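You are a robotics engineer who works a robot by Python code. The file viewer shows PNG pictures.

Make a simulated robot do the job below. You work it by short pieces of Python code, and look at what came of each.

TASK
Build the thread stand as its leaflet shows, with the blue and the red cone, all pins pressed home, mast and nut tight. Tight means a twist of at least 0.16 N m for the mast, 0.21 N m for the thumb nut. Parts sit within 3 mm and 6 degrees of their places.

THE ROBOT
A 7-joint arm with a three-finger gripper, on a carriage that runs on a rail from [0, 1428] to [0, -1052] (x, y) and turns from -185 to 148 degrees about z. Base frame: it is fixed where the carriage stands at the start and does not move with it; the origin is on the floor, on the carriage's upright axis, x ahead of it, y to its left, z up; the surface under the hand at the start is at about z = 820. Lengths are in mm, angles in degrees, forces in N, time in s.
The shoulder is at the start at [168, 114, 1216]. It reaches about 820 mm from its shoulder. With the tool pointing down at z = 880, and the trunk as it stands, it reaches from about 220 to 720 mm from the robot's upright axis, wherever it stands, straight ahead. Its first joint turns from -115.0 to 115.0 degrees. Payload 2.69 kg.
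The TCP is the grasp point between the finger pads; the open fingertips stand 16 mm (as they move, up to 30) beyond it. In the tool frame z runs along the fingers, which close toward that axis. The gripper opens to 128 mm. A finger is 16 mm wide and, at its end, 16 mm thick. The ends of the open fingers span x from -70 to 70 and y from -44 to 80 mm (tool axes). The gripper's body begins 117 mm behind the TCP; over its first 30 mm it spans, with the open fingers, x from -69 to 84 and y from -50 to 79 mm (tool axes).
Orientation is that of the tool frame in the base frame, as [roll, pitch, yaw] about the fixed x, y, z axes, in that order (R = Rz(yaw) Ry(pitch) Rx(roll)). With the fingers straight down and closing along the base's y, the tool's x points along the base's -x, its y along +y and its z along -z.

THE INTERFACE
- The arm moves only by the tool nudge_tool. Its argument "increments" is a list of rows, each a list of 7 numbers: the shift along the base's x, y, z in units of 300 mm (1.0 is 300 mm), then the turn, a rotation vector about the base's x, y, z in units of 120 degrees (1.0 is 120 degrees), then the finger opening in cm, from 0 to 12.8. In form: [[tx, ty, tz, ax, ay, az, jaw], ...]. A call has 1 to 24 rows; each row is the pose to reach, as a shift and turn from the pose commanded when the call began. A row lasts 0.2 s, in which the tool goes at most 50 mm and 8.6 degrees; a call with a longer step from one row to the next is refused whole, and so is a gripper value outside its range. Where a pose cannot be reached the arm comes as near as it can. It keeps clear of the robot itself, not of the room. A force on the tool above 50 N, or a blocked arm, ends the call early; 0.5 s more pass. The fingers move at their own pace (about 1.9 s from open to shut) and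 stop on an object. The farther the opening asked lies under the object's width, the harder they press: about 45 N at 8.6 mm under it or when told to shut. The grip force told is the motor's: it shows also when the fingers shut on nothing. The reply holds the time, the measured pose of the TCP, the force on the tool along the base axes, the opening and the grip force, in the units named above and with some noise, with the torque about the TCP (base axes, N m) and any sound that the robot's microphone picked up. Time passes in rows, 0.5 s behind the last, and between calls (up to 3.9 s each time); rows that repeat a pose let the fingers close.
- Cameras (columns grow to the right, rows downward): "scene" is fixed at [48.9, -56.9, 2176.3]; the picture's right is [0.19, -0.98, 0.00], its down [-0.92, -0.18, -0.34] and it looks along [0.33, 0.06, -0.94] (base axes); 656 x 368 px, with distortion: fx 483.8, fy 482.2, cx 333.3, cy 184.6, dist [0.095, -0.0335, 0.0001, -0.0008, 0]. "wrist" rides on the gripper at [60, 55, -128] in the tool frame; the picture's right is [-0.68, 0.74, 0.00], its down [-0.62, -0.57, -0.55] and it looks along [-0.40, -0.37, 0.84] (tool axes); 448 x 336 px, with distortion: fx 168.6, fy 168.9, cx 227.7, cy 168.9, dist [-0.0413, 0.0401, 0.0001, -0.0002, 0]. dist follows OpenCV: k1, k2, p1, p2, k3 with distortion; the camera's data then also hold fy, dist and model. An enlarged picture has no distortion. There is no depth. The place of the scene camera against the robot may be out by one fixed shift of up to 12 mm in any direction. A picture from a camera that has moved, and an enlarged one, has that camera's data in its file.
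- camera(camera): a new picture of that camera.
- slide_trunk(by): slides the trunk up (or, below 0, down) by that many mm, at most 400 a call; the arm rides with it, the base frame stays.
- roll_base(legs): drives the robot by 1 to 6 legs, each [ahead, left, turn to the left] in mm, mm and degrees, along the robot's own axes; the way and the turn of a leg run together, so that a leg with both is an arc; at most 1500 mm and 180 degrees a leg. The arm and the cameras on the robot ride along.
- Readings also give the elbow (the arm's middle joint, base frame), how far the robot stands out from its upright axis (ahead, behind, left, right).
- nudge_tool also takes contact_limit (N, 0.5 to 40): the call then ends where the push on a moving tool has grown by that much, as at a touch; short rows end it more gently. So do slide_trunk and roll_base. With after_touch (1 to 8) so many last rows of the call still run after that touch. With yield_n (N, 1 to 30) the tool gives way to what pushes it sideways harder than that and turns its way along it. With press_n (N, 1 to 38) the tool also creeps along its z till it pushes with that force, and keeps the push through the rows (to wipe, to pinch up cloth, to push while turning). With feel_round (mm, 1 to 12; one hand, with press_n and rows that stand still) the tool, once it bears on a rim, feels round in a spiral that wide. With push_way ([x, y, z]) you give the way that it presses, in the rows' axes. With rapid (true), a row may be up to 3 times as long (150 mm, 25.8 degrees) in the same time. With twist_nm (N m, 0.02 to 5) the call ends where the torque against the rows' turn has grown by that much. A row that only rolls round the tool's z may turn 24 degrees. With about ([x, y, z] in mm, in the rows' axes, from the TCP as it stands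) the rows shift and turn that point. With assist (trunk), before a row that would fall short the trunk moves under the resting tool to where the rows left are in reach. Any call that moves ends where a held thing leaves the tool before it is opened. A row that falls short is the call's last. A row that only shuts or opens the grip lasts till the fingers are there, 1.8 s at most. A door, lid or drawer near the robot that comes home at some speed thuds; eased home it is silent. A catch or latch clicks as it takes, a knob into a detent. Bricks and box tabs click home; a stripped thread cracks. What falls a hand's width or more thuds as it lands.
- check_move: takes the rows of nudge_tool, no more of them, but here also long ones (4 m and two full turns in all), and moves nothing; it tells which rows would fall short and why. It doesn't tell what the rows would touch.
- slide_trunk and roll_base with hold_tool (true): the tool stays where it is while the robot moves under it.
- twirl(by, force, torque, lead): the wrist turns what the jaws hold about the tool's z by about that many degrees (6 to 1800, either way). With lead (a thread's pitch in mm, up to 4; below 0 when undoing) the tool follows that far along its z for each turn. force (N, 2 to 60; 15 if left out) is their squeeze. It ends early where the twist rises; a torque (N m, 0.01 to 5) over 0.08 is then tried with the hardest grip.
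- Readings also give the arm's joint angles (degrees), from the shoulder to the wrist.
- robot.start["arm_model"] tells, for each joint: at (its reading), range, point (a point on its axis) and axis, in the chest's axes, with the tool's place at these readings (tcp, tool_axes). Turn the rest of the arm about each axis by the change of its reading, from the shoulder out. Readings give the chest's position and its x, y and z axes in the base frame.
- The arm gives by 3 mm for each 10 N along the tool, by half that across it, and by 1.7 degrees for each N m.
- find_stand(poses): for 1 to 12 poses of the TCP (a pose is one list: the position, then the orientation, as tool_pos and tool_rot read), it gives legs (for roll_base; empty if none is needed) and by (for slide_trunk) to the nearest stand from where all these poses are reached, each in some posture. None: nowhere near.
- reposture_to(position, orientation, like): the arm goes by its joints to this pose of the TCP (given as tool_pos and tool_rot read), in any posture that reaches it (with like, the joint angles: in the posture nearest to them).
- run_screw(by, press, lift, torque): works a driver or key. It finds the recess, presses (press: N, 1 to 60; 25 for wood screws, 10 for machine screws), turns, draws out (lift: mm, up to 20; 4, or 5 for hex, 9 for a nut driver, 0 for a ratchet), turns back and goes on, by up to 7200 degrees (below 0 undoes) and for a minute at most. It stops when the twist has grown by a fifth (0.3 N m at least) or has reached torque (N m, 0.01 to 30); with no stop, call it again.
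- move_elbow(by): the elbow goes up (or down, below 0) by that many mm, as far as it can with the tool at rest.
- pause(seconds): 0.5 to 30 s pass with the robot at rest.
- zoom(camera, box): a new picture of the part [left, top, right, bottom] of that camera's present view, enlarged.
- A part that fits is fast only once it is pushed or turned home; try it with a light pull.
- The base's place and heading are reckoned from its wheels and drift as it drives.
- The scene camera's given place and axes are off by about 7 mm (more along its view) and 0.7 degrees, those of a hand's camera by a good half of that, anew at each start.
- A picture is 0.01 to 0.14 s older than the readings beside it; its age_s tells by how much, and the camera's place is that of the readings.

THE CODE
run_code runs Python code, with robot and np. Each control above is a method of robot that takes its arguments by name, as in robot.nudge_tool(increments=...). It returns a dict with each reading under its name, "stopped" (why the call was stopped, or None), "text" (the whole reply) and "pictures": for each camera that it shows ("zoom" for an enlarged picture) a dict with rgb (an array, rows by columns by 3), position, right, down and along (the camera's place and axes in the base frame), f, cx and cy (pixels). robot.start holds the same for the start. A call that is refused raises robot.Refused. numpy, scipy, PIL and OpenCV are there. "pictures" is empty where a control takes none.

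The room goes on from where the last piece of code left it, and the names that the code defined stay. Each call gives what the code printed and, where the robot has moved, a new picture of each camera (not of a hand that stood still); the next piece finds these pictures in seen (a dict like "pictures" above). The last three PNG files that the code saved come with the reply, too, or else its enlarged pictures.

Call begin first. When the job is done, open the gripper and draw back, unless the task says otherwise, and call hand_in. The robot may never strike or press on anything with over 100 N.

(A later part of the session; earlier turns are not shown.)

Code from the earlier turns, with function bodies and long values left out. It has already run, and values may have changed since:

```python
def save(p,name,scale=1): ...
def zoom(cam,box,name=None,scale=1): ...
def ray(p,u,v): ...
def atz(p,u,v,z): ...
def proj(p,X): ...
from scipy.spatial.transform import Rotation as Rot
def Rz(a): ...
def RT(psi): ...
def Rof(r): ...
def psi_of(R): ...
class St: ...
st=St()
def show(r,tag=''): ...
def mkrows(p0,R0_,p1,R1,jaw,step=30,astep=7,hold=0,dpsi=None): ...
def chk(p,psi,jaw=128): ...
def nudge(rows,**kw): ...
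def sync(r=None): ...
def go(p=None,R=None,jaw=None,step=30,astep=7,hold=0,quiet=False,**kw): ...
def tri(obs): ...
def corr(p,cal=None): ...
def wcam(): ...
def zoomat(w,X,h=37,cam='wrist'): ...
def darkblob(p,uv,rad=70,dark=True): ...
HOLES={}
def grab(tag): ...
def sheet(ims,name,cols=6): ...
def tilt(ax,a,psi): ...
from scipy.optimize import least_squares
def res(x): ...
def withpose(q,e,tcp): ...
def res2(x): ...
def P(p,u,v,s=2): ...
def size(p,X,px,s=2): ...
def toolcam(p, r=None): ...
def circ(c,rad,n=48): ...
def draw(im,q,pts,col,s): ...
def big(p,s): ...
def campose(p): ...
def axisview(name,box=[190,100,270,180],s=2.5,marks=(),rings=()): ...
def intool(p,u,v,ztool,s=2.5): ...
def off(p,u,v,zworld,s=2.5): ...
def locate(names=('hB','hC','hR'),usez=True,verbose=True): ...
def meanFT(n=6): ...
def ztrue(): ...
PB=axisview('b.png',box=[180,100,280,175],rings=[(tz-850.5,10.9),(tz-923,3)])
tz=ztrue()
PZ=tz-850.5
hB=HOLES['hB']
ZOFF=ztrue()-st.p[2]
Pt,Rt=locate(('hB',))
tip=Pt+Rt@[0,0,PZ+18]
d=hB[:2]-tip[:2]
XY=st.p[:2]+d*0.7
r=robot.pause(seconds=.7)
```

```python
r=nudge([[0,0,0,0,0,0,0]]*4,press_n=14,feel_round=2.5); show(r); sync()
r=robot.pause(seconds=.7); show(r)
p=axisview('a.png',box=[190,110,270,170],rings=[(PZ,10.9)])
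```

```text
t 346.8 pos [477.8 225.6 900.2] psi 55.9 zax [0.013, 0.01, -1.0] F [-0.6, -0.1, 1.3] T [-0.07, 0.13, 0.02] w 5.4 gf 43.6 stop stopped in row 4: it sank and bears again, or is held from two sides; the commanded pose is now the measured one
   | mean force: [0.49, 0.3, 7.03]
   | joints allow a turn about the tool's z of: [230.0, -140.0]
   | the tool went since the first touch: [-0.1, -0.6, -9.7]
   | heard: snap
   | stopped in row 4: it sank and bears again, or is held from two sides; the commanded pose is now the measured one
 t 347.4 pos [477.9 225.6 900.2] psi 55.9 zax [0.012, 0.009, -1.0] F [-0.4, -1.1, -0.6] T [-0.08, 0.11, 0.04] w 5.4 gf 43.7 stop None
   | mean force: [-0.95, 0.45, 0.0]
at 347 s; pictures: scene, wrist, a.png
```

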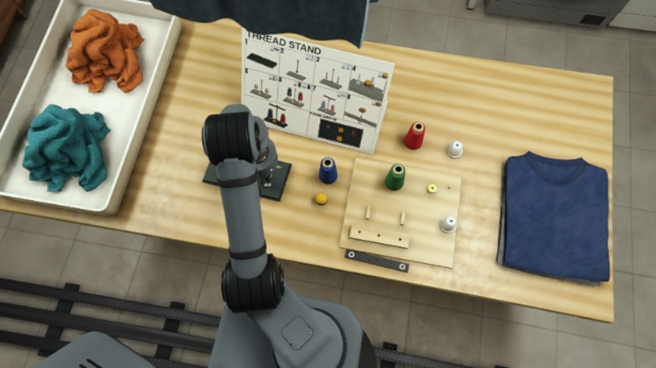

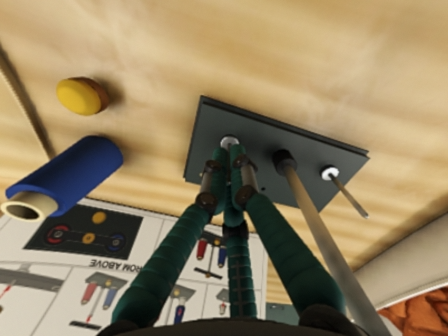

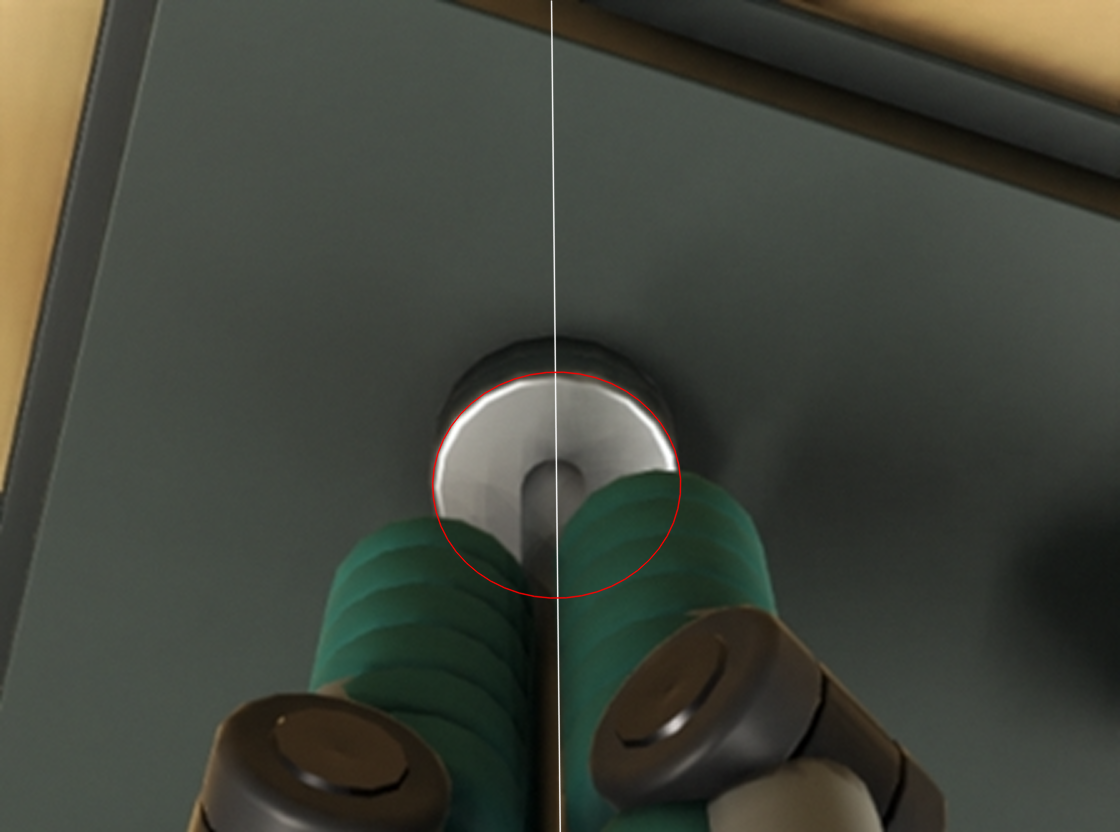

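```python
r=go(st.p+[0,0,1.5],step=0.5,hold=3)
r=go(st.p+[0,0,-1.5],step=0.6,hold=2)
r=go(jaw=30,hold=3); sync()
go([st.p[0],st.p[1],1000],R=56,step=15,contact_limit=4)
go([470,130,1000],R=0,jaw=70,step=25); r=robot.pause(seconds=.5); st.r=r
CA=zoom('wrist',[180,110,280,185],'a.png',2.5)
print(proj(corr(wcam()),[472,66,840]))
```

```text
t 348.7 pos [477.8 225.6 900.2] psi 55.9 zax [0.012, 0.009, -1.0] F [-0.3, 0.0, -3.0] T [-0.09, 0.16, 0.04] w 5.4 gf 43.7 stop None
   | mean force: [-0.27, 0.14, -2.76]
   | joints allow a turn about the tool's z of: [230.0, -140.0]
 t 349.8 pos [477.8 225.6 900.2] psi 55.9 zax [0.015, 0.009, -1.0] F [-0.3, 0.1, 3.5] T [-0.03, 0.26, 0.02] w 5.4 gf 43.1 stop None
   | mean force: [0.26, 0.47, 2.75]
   | joints allow a turn about the tool's z of: [230.0, -140.0]
 t 351.2 pos [478.4 225.7 898.4] psi 55.8 zax [0.015, 0.009, -1.0] F [-0.6, 0.9, 0.0] T [0.0, 0.02, 0.0] w 29.9 gf 0.3 stop None
   | mean force: [0.09, -0.02, 0.41]
   | joints allow a turn about the tool's z of: [230.0, -140.0]
 t 355.6 pos [ 479.8  224.7 1001.7] psi 56.0 zax [0.003, 0.002, -1.0] F [0.4, 0.2, 0.5] T [-0.02, -0.01, -0.01] w 29.9 gf 0.0 stop None
   | joints allow a turn about the tool's z of: [230.0, -130.0]
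 t 357.6 pos [ 470.5  130.  1001.7] psi 0.0 zax [0.002, 0.003, -1.0] F [-1.3, 0.9, 0.9] T [0.03, -0.01, -0.01] w 69.8 gf 0.1 stop None
   | joints allow a turn about the tool's z of: [190.0, -180.0]
[204.35 141.05]
at 358 s; pictures: scene, wrist, a.png
```

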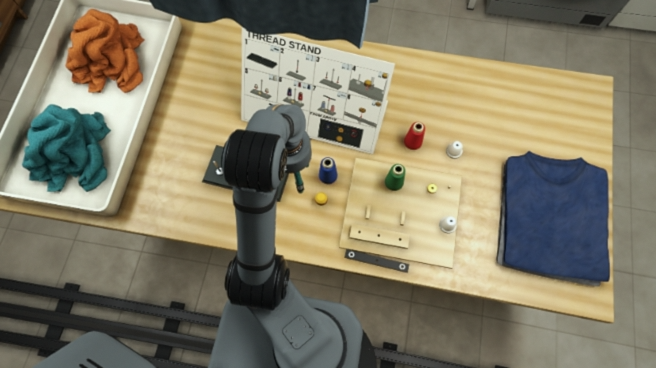

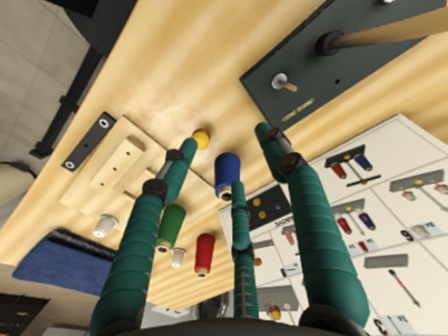

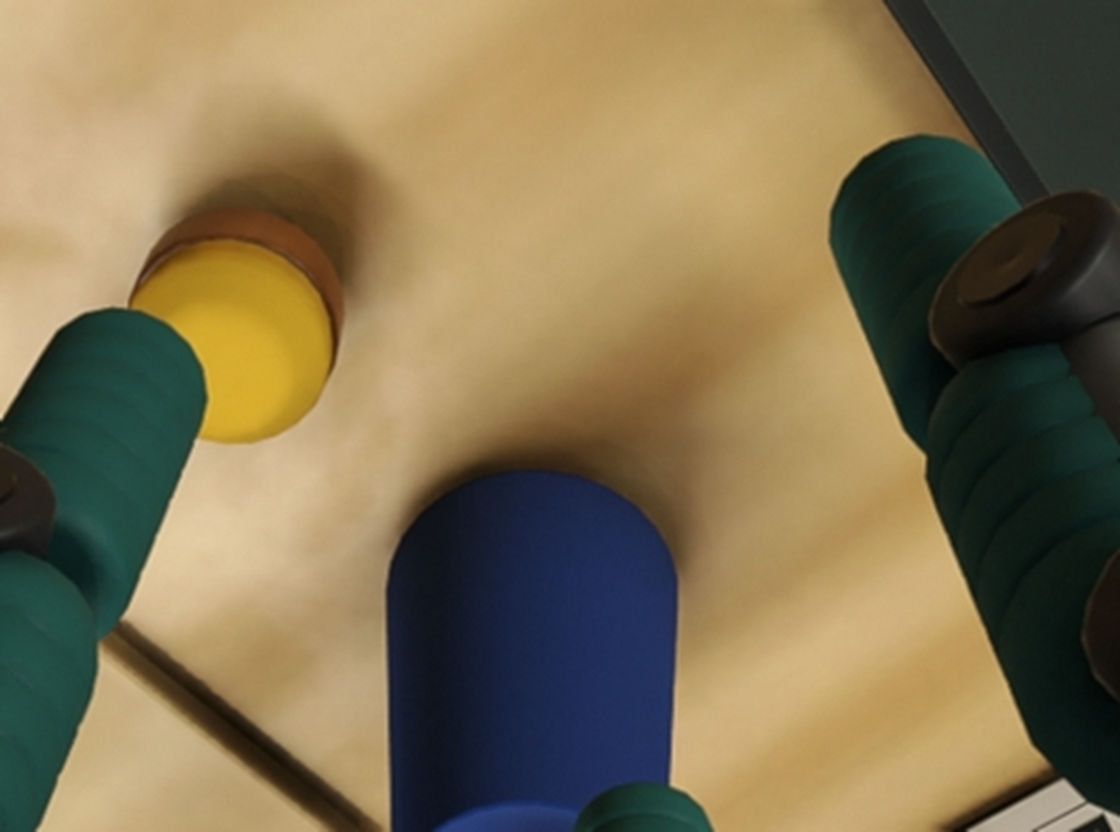

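```python
go([400,140,900],R=0,step=20,contact_limit=3); r=robot.pause(seconds=.5); st.r=r
w=wcam(); CB=zoomat(w,[468,66,845],h=40); save(CB,'a.png',2.5)
go([400,140,1000],step=25,quiet=True)
go([440,0,1000],R=90,step=25); r=robot.pause(seconds=.5); st.r=r
w=wcam(); CC=zoomat(w,[468,66,845],h=40); save(CC,'b.png',2.5)
```

```text
t 363.4 pos [399.5 141.  901.3] psi -0.0 zax [0.0, 0.002, -1.0] F [0.3, 0.0, -0.1] T [0.02, 0.05, 0.02] w 69.8 gf 0.1 stop None
   | joints allow a turn about the tool's z of: [180.0, -340.0]
 t 368.0 pos [ 440.9    0.9 1001.8] psi 90.3 zax [0.002, 0.005, -1.0] F [0.2, -0.6, 0.4] T [0.01, 0.03, 0.0] w 69.8 gf 0.0 stop None
   | joints allow a turn about the tool's z of: [290.0, -70.0]
at 368 s; pictures: scene, wrist, a.png, b.png
```

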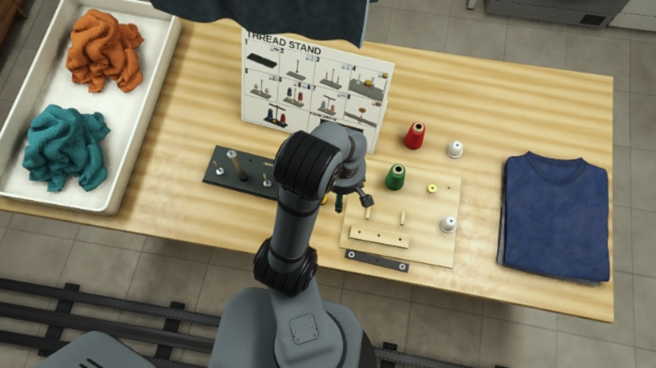

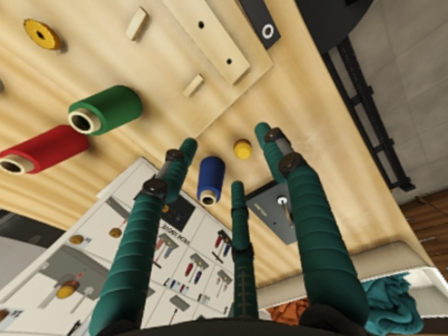

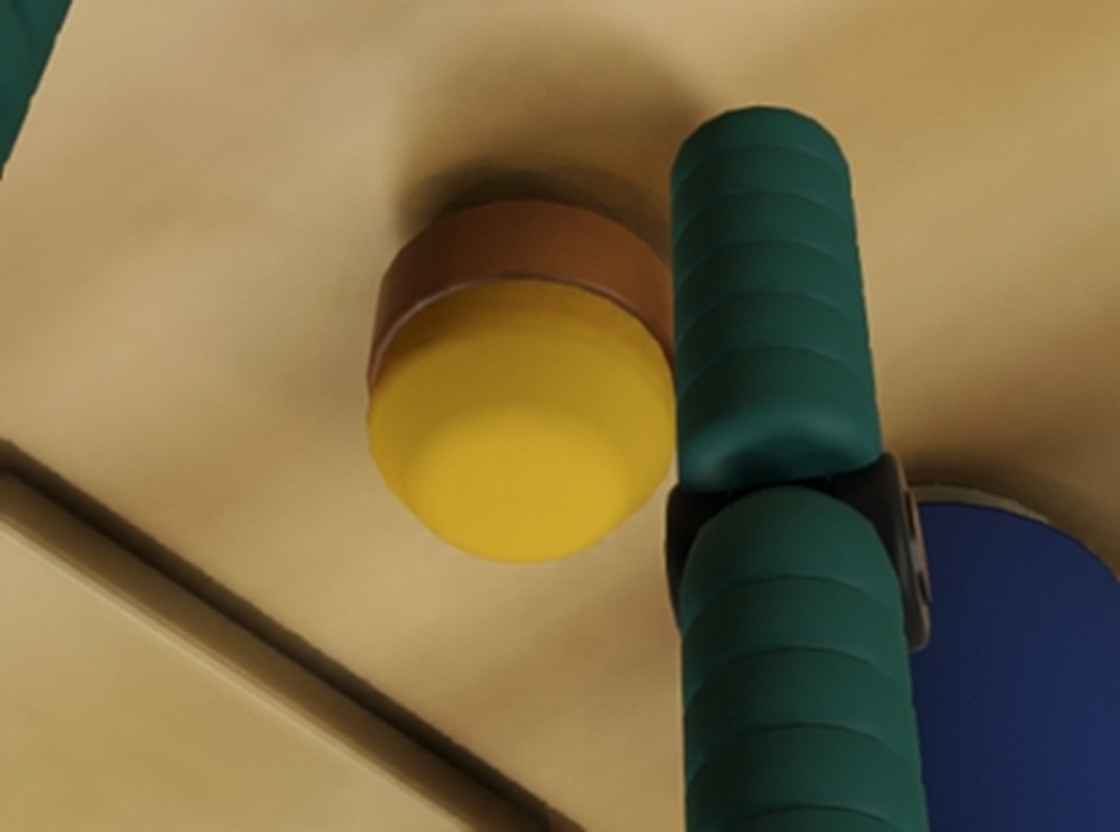

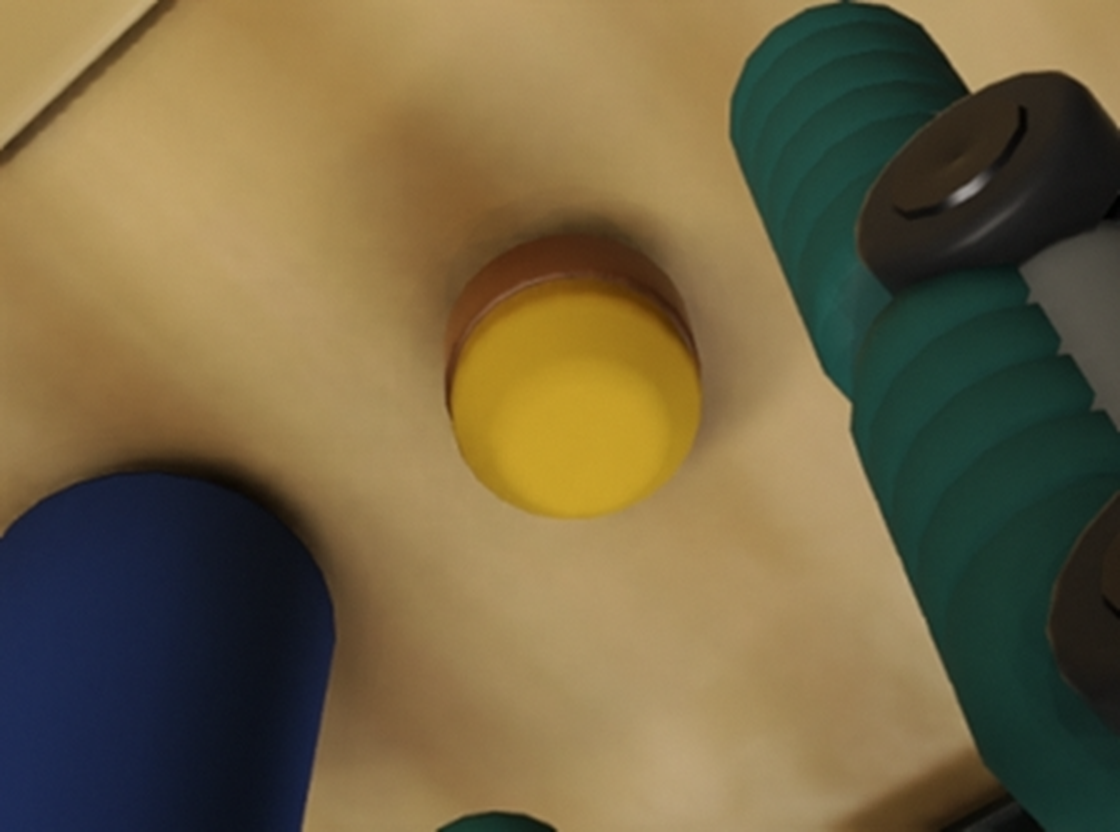

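```python
bot=[(CB,[(381,272),(415,237),(460,210),(527,199),(590,209),(640,240),(668,272)]),(CC,[(451,315),(480,270),(520,245),(570,233),(625,245),(665,275),(690,320)]),(CA,[(150,255),(185,220),(235,208),(285,220),(325,255),(343,305)])]
top=[(CB,[(376,370),(400,325),(440,293),(520,274),(600,287),(650,325)]),(CC,[(452,370),(485,312),(520,288),(570,275),(630,285),(675,320),(695,360)]),(CA,[(140,280),(175,252),(225,238),(280,255),(320,295)])]
def cres(sets,c,z,rad):
    return [np.linalg.norm(atz(*P(p,u,v,2.5),z)[:2]-c)-rad for p,pts in sets for u,v in pts]
f=lambda x: cres(bot,x[:2],x[3],x[2])+cres(top,x[:2],x[4],x[2])
s_=least_squares(f,[468,66,19,830,842]); print(s_.x,np.std(s_.fun))
CU=s_.x
ims=[]
for p in [CA,CB,CC]:
    im=big(p,2.5); q=corr(p)
    for z,rad,col in [(820,3,(0,0,255)),(CU[3],CU[2],(255,0,0)),(CU[4],CU[2],(255,0,0)),(CU[4]+10,CU[2]-1,(0,255,255)),(CU[4]+20,11,(255,255,255))]:
        draw(im,q,circ([CU[0],CU[1],z],rad),col,2.5)
    ims.append(im)
sheet(ims[1:],'a.png',2)
print('blue top',proj(corr(w),[545,58,930]))
```

```text
[463.88  63.62  16.96 828.61 841.93] 0.6018010652923396
blue top [206.89 201.05]
at 368 s; pictures: none, as the robot has not moved
```

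View /workdir/runs/start0/a.png

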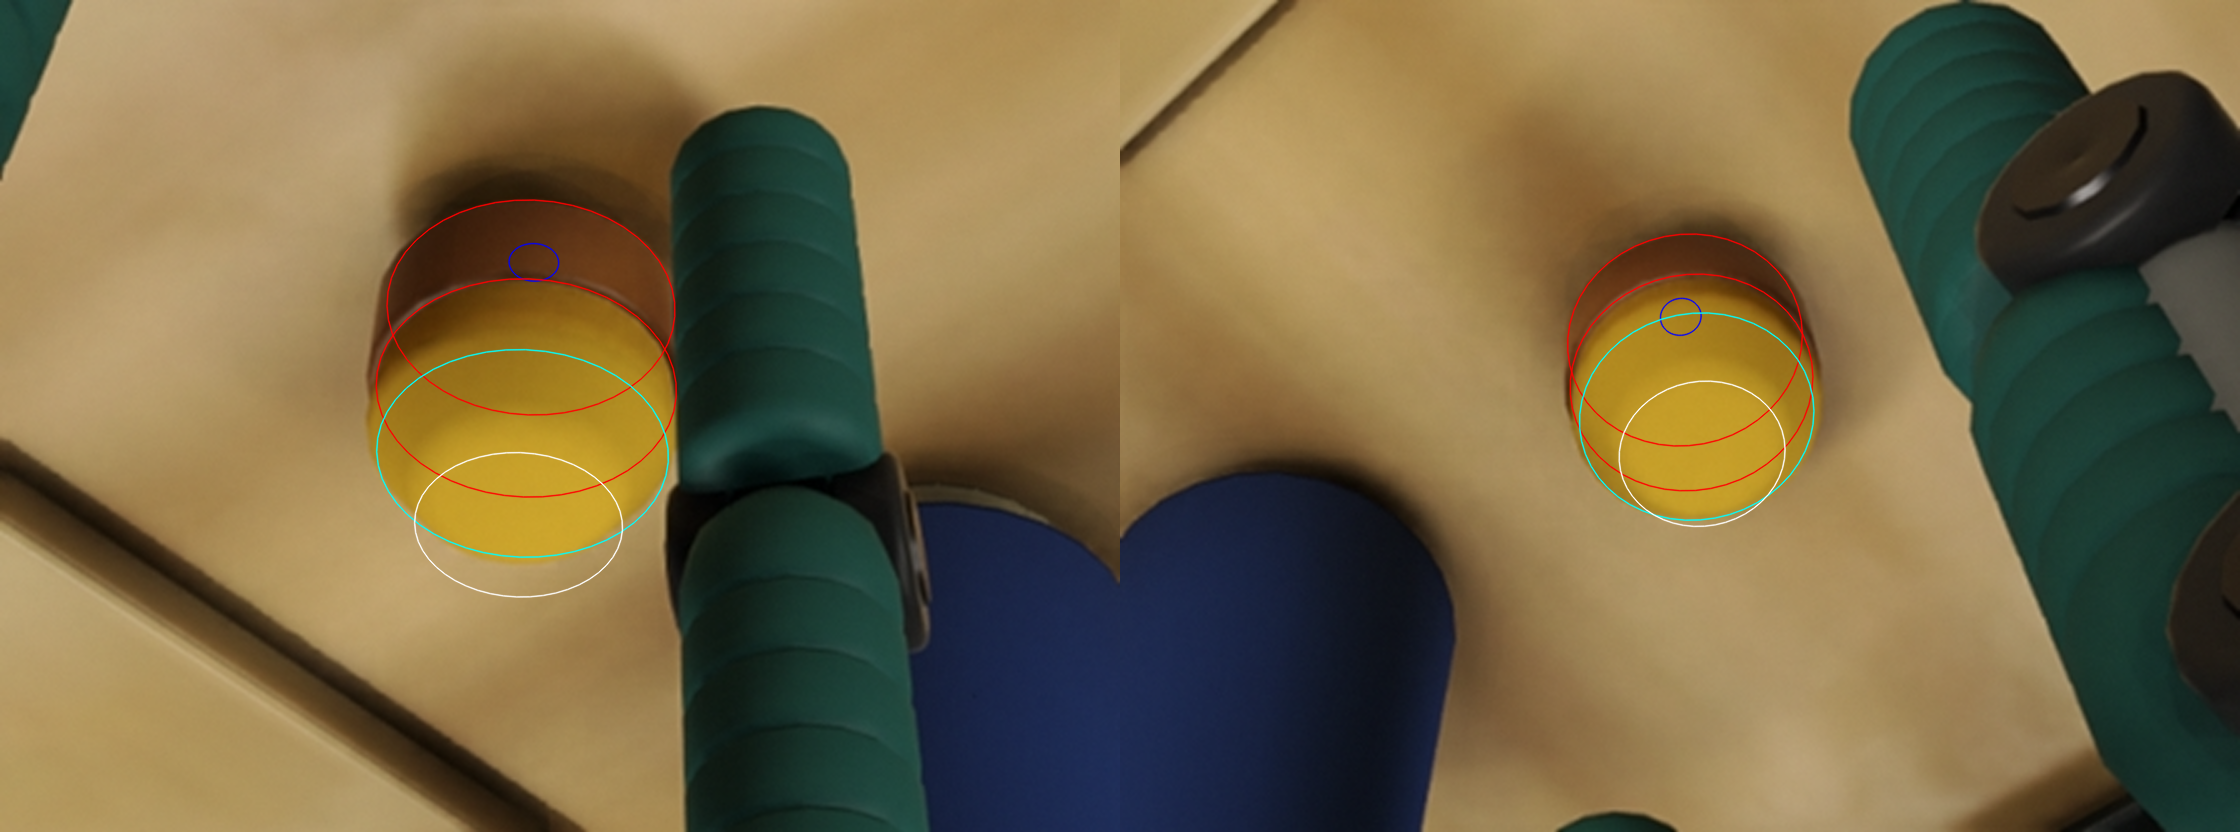

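```python
go([405,125,1000],R=-34,jaw=36,step=25,quiet=True)
go([405,125,865],step=20,contact_limit=3); r=robot.pause(seconds=.5); st.r=r; print(ztrue(),r['joint angles'])
r=go([405,125,843],step=1,contact_limit=2.5); r=robot.pause(seconds=.5); st.r=r; show(r); print('touch',ztrue())
go(st.p+[0,0,15],step=5); print(ztrue(),st.p)
```

```text
t 378.4 pos [407.  126.7 865.2] psi -34.0 zax [-0.003, -0.004, -1.0] F [0.8, 0.0, 0.7] T [-0.01, 0.02, -0.01] w 36.2 gf 0.0 stop None
   | joints allow a turn about the tool's z of: [140.0, -360.0]
864.795318095 [-66.0, 69.3, 48.5, 129.3, -5.0, 2.5, 34.4]
STOP t 383.2 pos [406.  125.3 849.5] psi -34.0 zax [-0.001, -0.004, -1.0] F [0.7, -0.8, 1.0] T [-0.01, -0.02, -0.02] w 36.2 gf 0.0 stop stopped in row 19: the force on the tool changed by as much as was asked; the commanded pose now lies on the row's line, as far along as the tool got
   | joints allow a turn about the tool's z of: [140.0, -360.0]
   | stopped in row 19: the force on the tool changed by as much as was asked; the commanded pose now lies on the row's line, as far along as the tool got
 t 383.7 pos [406.  125.5 849.5] psi -34.0 zax [-0.001, -0.005, -1.0] F [0.4, -0.2, 0.3] T [0.04, -0.02, -0.01] w 36.2 gf 0.1 stop None
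   | mean force: [-0.28, -0.36, 0.25]
touch 848.256702075
 t 384.7 pos [405.9 124.3 863.3] psi -34.0 zax [-0.001, -0.004, -1.0] F [0.0, 0.7, -0.6] T [-0.01, 0.0, 0.04] w 36.2 gf 0.2 stop None
   | joints allow a turn about the tool's z of: [140.0, -360.0]
862.739898745 [406.  125.3 864.5]
at 385 s; pictures: scene, wrist
```

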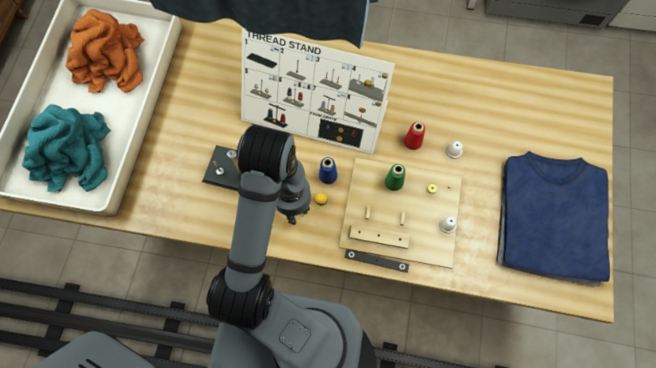

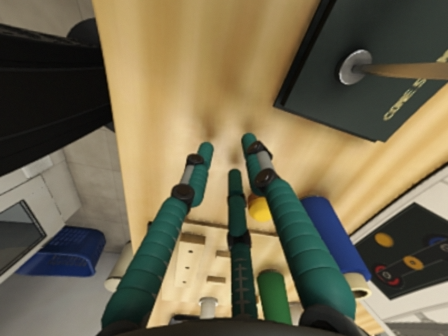

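```python
go([405,125,910],jaw=54,step=20,quiet=True)
go([462.7,63.6,910],step=15,contact_limit=3); r=robot.pause(seconds=.5); st.r=r
tz=ztrue(); ZOFF=tz-st.p[2]; print(tz)
CD=axisview('a.png',box=[185,105,275,173],rings=[(tz-829,17.7),(tz-842,17.7),(tz-857,11)])
```

```text
t 389.5 pos [463.3  63.1 909.2] psi -34.0 zax [-0.003, -0.004, -1.0] F [-0.2, -0.1, 0.5] T [0.01, 0.01, 0.02] w 54.0 gf 0.0 stop None
   | joints allow a turn about the tool's z of: [160.0, -210.0]
908.665709515
at 390 s; pictures: scene, wrist, a.png
```

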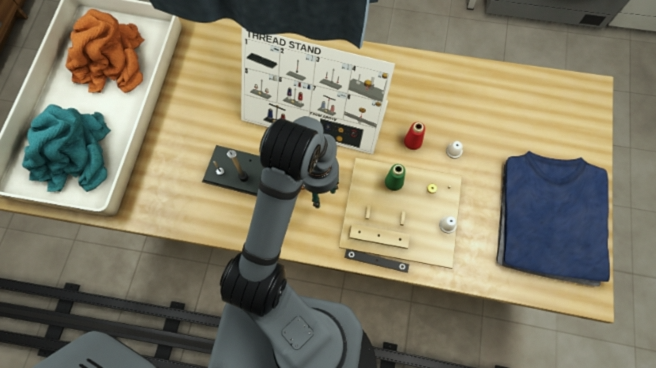

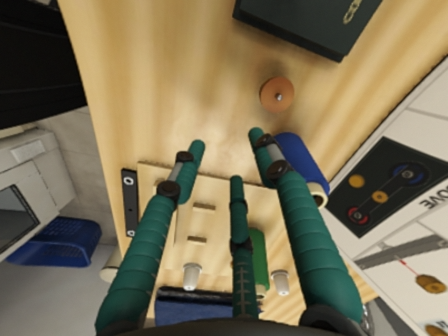

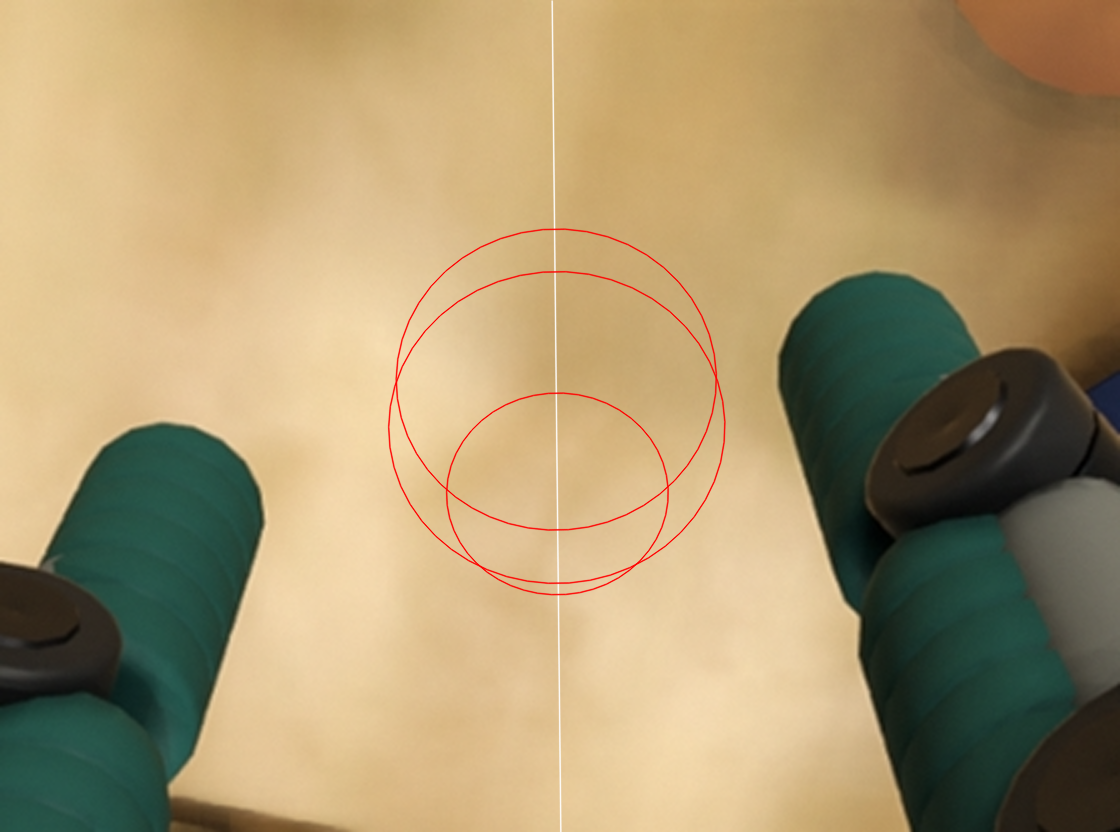

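```python
print(st.r['text'])
CE=zoom('wrist',[235,62,325,130],'a.png',2.5)
go([462.7,63.6,1000],step=15,contact_limit=3)
go([420,-100,1080],R=0,step=25); r=robot.pause(seconds=1); st.r=r
zoom('scene',[260,140,380,220],'b.png',1.6)
```

```text
time: 390.0
tool_pos: [463.1, 63.5, 909.2]
tool_rot: [-179.7, 0.1, 146.0]
ft_force: [-0.1, 0.0, -0.5]
mean force: [-0.02, 0.05, -0.07]
torque: [0.01, 0.03, 0.0]
width: 54.0
grasp_force: 0.2
joint angles: [-53.8, 65.2, 41.6, 122.2, -5.4, 18.7, 18.5]
elbow: [366.5, 84.1, 1403.0]
trunk travel left (down, up): [-831.0, 159.0]
robot x, y, heading: [0.2, 1.5, -0.4]
stands out: [534.0, 218.0, 1638.0, 1262.0]
chest position: [0.4, 0.4, 1211.7]
chest axes: [[1.0, 0.0, 0.0], [0.0, 1.0, 0.0], [0.0, 0.0, 1.0]]
 t 394.0 pos [ 463.1   63.6 1001.1] psi -34.0 zax [0.001, -0.005, -1.0] F [0.4, 0.0, 0.2] T [0.02, 0.01, -0.02] w 54.0 gf 0.0 stop None
   | joints allow a turn about the tool's z of: [160.0, -200.0]
 t 396.1 pos [ 419.4 -100.3 1081.3] psi 0.3 zax [0.002, 0.005, -1.0] F [0.3, -0.2, 0.8] T [0.0, -0.02, 0.0] w 54.0 gf 0.1 stop None
   | joints allow a turn about the tool's z of: [230.0, -130.0]
at 397 s; pictures: scene, wrist, a.png, b.png
```

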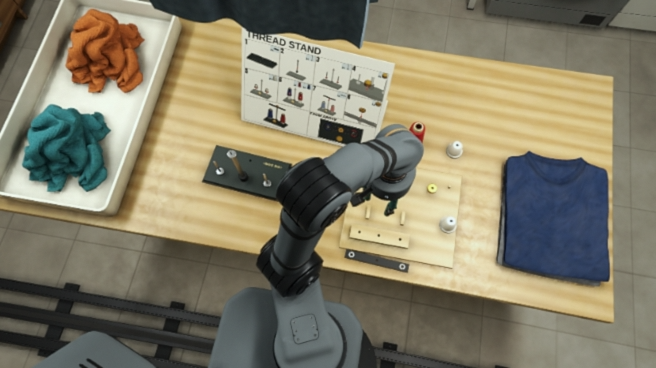

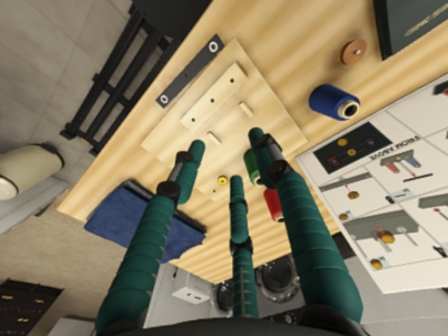

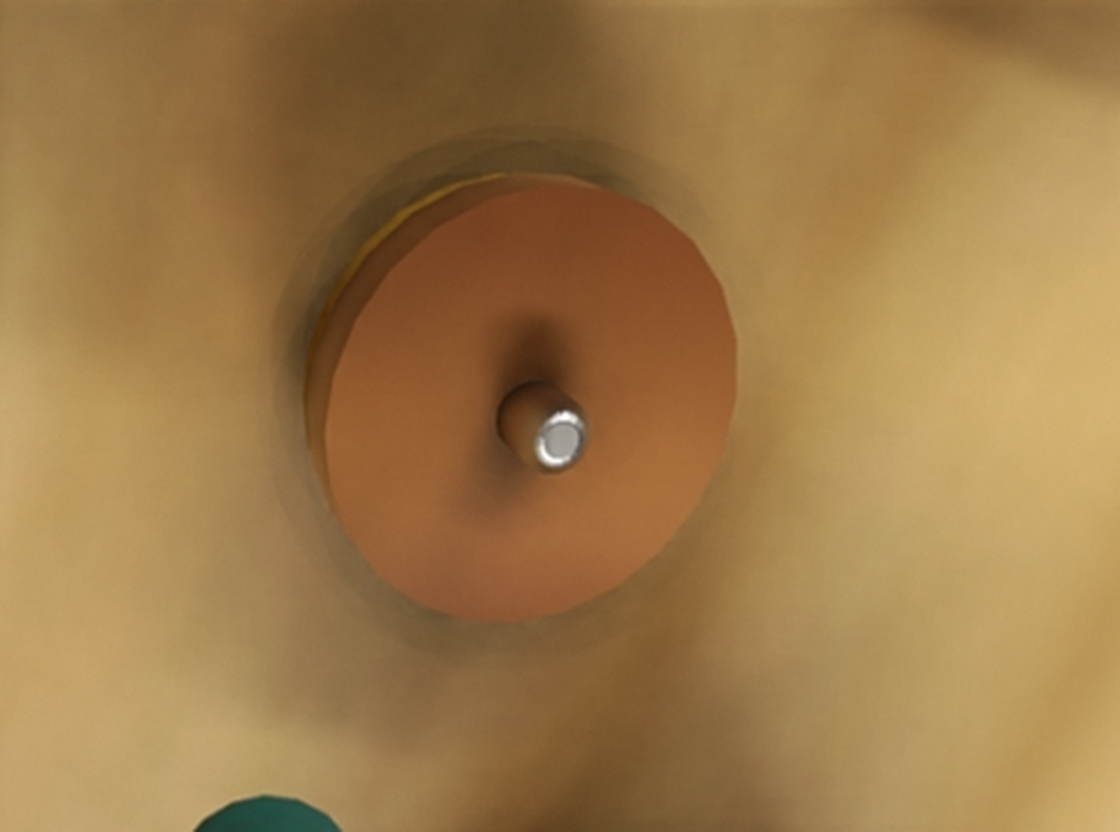

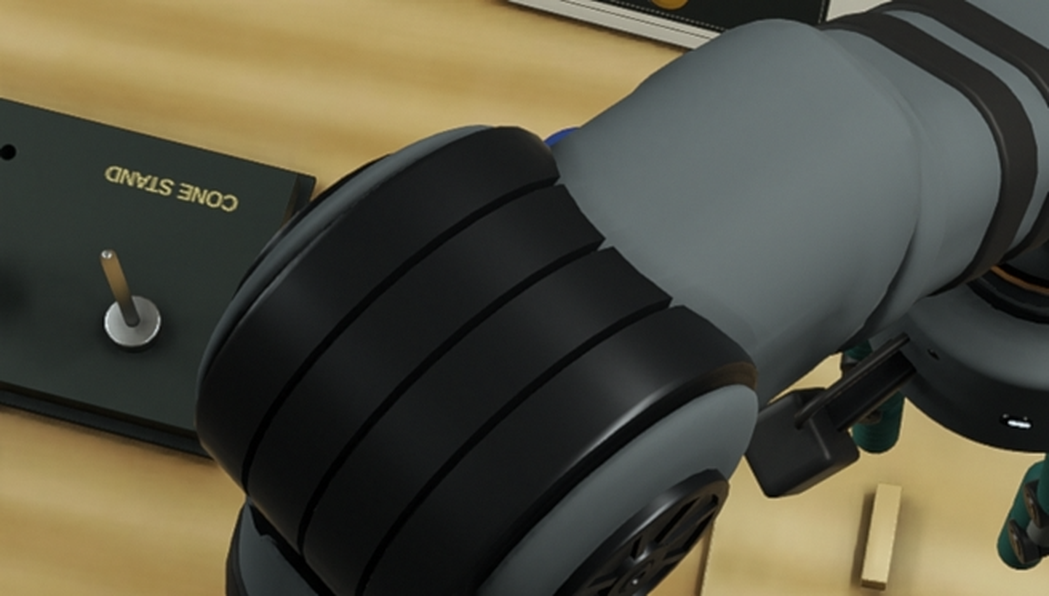

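```python
AM=robot.start['arm_model']
def fk(q,chest):
    R=np.eye(3);t=np.zeros(3);pts=[];axs=[]
    for i in range(7):
        a=R@np.array(AM['axis'][i]);p=R@np.array(AM['point'][i])+t
        pts.append(p+chest);axs.append(a)
        Ri=Rot.from_rotvec(a/np.linalg.norm(a)*(q[i]-AM['at'][i]),degrees=True).as_matrix()
        R=Ri@R; t=Ri@(t-p)+p
    return np.array(pts),np.array(axs),R@np.array(AM['tcp'])+t+chest,R@np.array(AM['tool_axes']).T
pts,axs,tcp,Rr=fk(st.r['joint angles'],np.array(st.r['chest position'])); print(pts,tcp,st.r['tool_pos'])
w=wcam(); u,v=proj(corr(w),atz(*P(CE,560,440,2.5),858)); print(u,v)
CF=zoomat(w,atz(*P(CE,560,440,2.5),858),h=36); save(CF,'a.png',2.5)
def RA(alpha,head=-90,fing=90):
    # tool tilted by alpha toward the heading; the finger at tool angle `fing` is on the upper side
    h=np.array([np.cos(np.radians(head)),np.sin(np.radians(head)),0]); a=np.radians(alpha)
    z=h*np.sin(a)+np.array([0,0,-np.cos(a)]); y=h*np.cos(a)+np.array([0,0,np.sin(a)])
    return np.array([np.cross(y,z),y,z]).T@Rz(90-fing)
def chkpath(poses,jaw=50):
    rows=[]
    for p,R in poses:
        rows.append(list((np.array(p,float)-st.p)/300)+list(Rot.from_matrix(R@st.R.T).as_rotvec(degrees=True)/120)+[jaw/10])
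    return robot.check_move(increments=rows)['text']
for head in [-90,-60,-30]:
  for fing in [90,330]:
    Rv=RA(0,head,fing); ps=psi_of(Rv)
    for ps_ in ([ps] if abs(ps)<120 else [ps%360-360,ps%360]):
        path=[((385,50,1000),RT(ps_/2)),((385,50,1000),Rv),((385,0,1000),RA(45,head,fing)),((385,-40,1000),RA(88,head,fing)),((385,-40,880),RA(88,head,fing))]
        print(head,fing,round(ps_),chkpath(path))
```

```text
[[  60.4     0.4  1111.7 ]
 [ 203.2    65.76 1191.7 ]
 [ 203.2    65.76 1211.7 ]
 [ 264.35   18.69 1490.58]
 [ 326.79  -29.4  1466.48]
 [ 419.81 -101.08 1360.07]
 [ 419.81 -100.91 1290.07]] [ 419.85 -100.41 1080.07] [419.4, -100.2, 1081.0]
358.1074303227962 52.97562509878729
-90 90 -180 would fall short: row 3, 4, 5 (row 3: joint 7 at its end (1 is at the shoulder); short by 36.0 mm and 46.0 degrees; another posture of the arm reaches the last pose; with assist the robot looks for a place from which the rows are in reach)
-90 90 180 would fall short: row 3, 4, 5 (row 3: joint 7 at its end (1 is at the shoulder); short by 36.0 mm and 46.0 degrees; another posture of the arm reaches the last pose; with assist the robot looks for a place from which the rows are in reach)
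-90 330 60 every row is in reach
-60 90 -150 would fall short: row 3, 4, 5 (row 3: joint 7 at its end (1 is at the shoulder); short by 27.0 mm and 31.0 degrees; another posture of the arm reaches the last pose; with assist the robot looks for a place from which the rows are in reach)
-60 90 210 would fall short: row 3, 4, 5 (row 3: joint 7 at its end (1 is at the shoulder); short by 27.0 mm and 31.0 degrees; another posture of the arm reaches the last pose; with assist the robot looks for a place from which the rows are in reach)
-60 330 90 every row is in reach
-30 90 -120 would fall short: row 3, 4, 5 (row 3: the arm would meet the robot's body; short by 27.0 mm and 28.0 degrees; another posture of the arm reaches the last pose; with assist the robot looks for a place from which the rows are in reach)
-30 90 240 would fall short: row 3, 4, 5 (row 3: the arm would meet the robot's body; short by 27.0 mm and 28.0 degrees; another posture of the arm reaches the last pose; with assist the robot looks for a place from which the rows are in reach)
-30 330 120 would fall short: row 4, 5 (row 4: the arm would meet the robot's body; short by 29.0 mm and 37.0 degrees; another posture of the arm reaches the last pose; with assist the robot looks for a place from which the rows are in reach)
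at 397 s; pictures: scene, wrist, a.png
```

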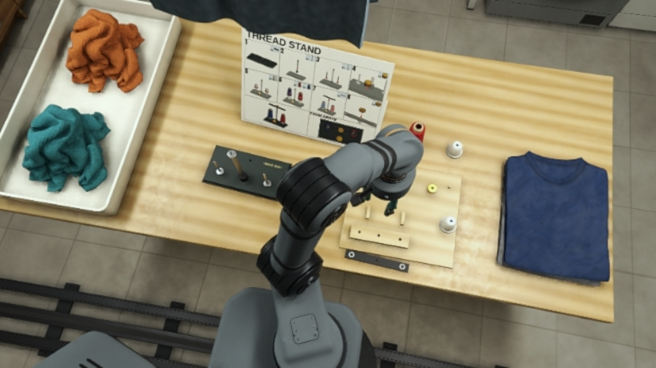

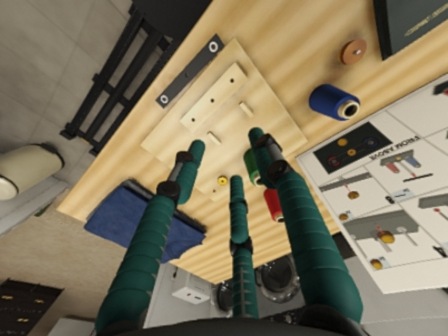

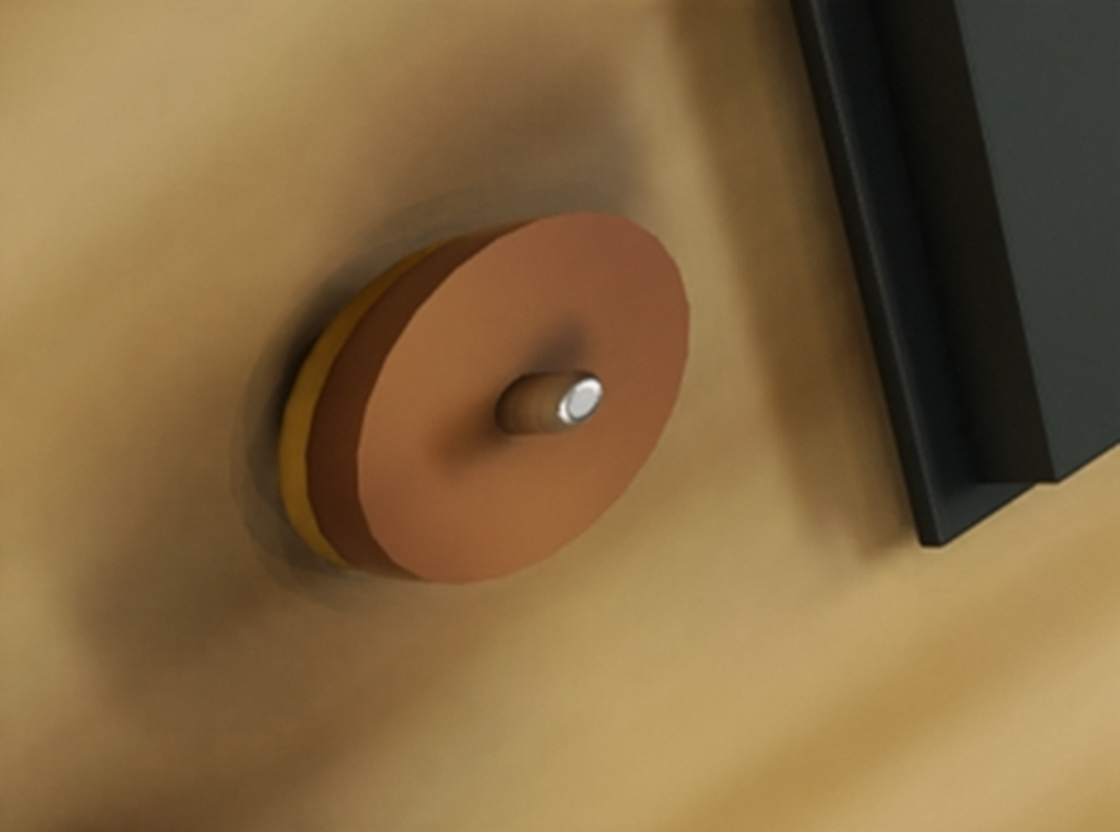

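```python
X,e=tri([P(CE,560,440,2.5),P(CF,582,399,2.5)]); print('peg tip',X,e)
rim=[(CE,[(325,420),(345,335),(400,260),(480,200),(560,183),(650,210),(720,280),(738,360),(715,460),(650,555),(580,607),(500,623),(420,603),(350,535)]),(CF,[(358,460),(378,380),(430,295),(500,235),(580,212),(650,235),(688,300),(680,380),(640,460),(570,540),(500,577),(440,583),(385,550)])]
s_=least_squares(lambda x: cres(rim,x[:2],x[3],x[2]),[*X[:2],17.7,848]); print(s_.x,np.std(s_.fun)); CU=s_.x
go([440,100,1080],R=0,step=25,quiet=True)
go([CU[0]-1.5,CU[1],1000],R=0,step=20,contact_limit=3); r=robot.pause(seconds=.5); st.r=r; print(r['joint angles'])
tz=ztrue(); ZOFF=tz-st.p[2]; print(tz)
CD=axisview('a.png',box=[150,80,330,215],rings=[(tz-CU[3],CU[2]),(tz-CU[3]-10,2.5)])
```

```text
peg tip [499.35 128.31 860.22] [0.3, 0.3]
[499.47 128.23  17.9  848.97] 0.28340044888669913
 t 403.8 pos [497.8 128.6 999.9] psi 0.1 zax [-0.0, 0.003, -1.0] F [0.2, 0.0, -0.3] T [-0.01, -0.02, 0.0] w 54.0 gf 0.3 stop None
   | joints allow a turn about the tool's z of: [190.0, -170.0]
[-51.8, 51.2, 29.6, 113.6, -10.7, 42.8, -10.8]
999.431882835
at 404 s; pictures: scene, wrist, a.png
```

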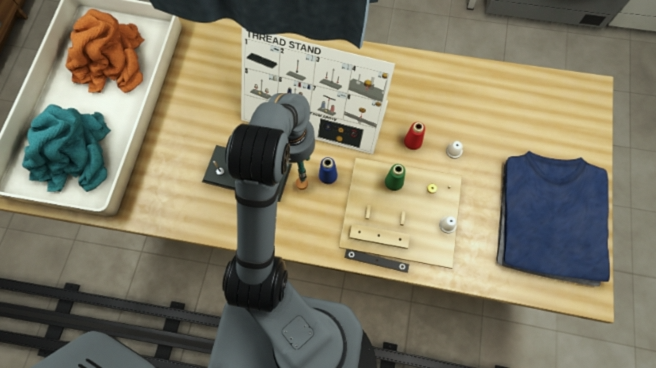

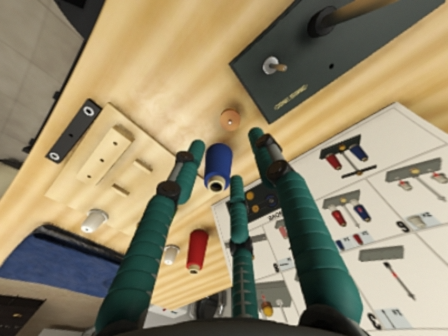

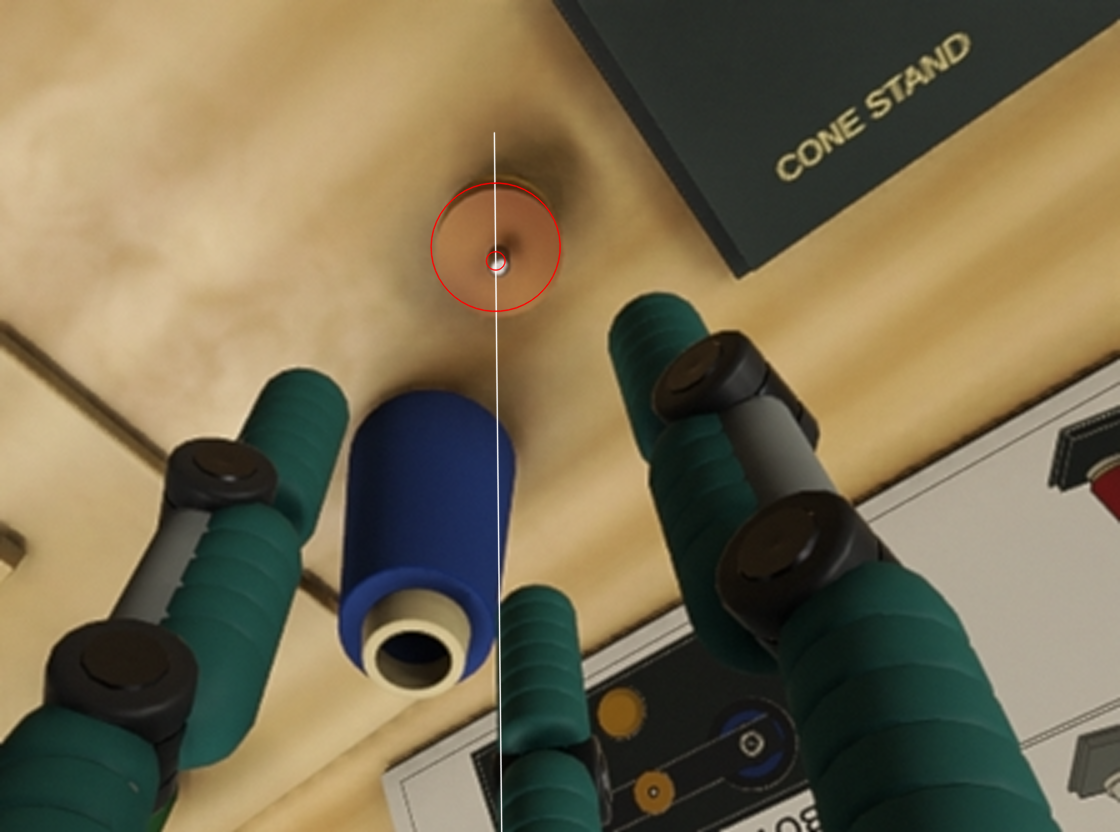

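```python
d=off(CD,497,251,849); print(d)
XY=st.p[:2]+d
go([*XY,960],R=30,jaw=50,step=15,contact_limit=3)
r=go([*XY,900],step=10,contact_limit=2)
CD=axisview('a.png',box=[185,105,275,173],rings=[(st.p[2]+ZOFF-CU[3],CU[2])])
r=go([*XY,857-ZOFF],step=5,contact_limit=2); r=robot.pause(seconds=.5); st.r=r; print(r['joint angles'])
tz=ztrue(); print(tz)
CD=axisview('b.png',box=[185,120,275,188],rings=[(tz-CU[3],CU[2])])
```

```text
[0.79 0.02]
 t 406.3 pos [497.7 128.9 960. ] psi 30.0 zax [0.002, 0.003, -1.0] F [0.8, -0.3, 0.3] T [0.0, 0.01, -0.02] w 49.8 gf 0.1 stop None
   | joints allow a turn about the tool's z of: [220.0, -150.0]
 t 409.1 pos [497.3 128.1 900.6] psi 29.9 zax [0.003, 0.002, -1.0] F [0.1, 0.0, -0.2] T [0.02, 0.01, 0.01] w 49.8 gf 0.0 stop None
   | joints allow a turn about the tool's z of: [210.0, -150.0]
 t 411.3 pos [499.4 129.  857. ] psi 30.0 zax [0.003, 0.002, -1.0] F [-0.1, 0.3, -0.7] T [0.01, 0.02, 0.02] w 49.8 gf 0.2 stop None
   | joints allow a turn about the tool's z of: [210.0, -150.0]
[-49.8, 48.6, 53.3, 114.0, -3.2, 14.4, -32.7]
856.473184095
at 412 s; pictures: scene, wrist, a.png, b.png
```

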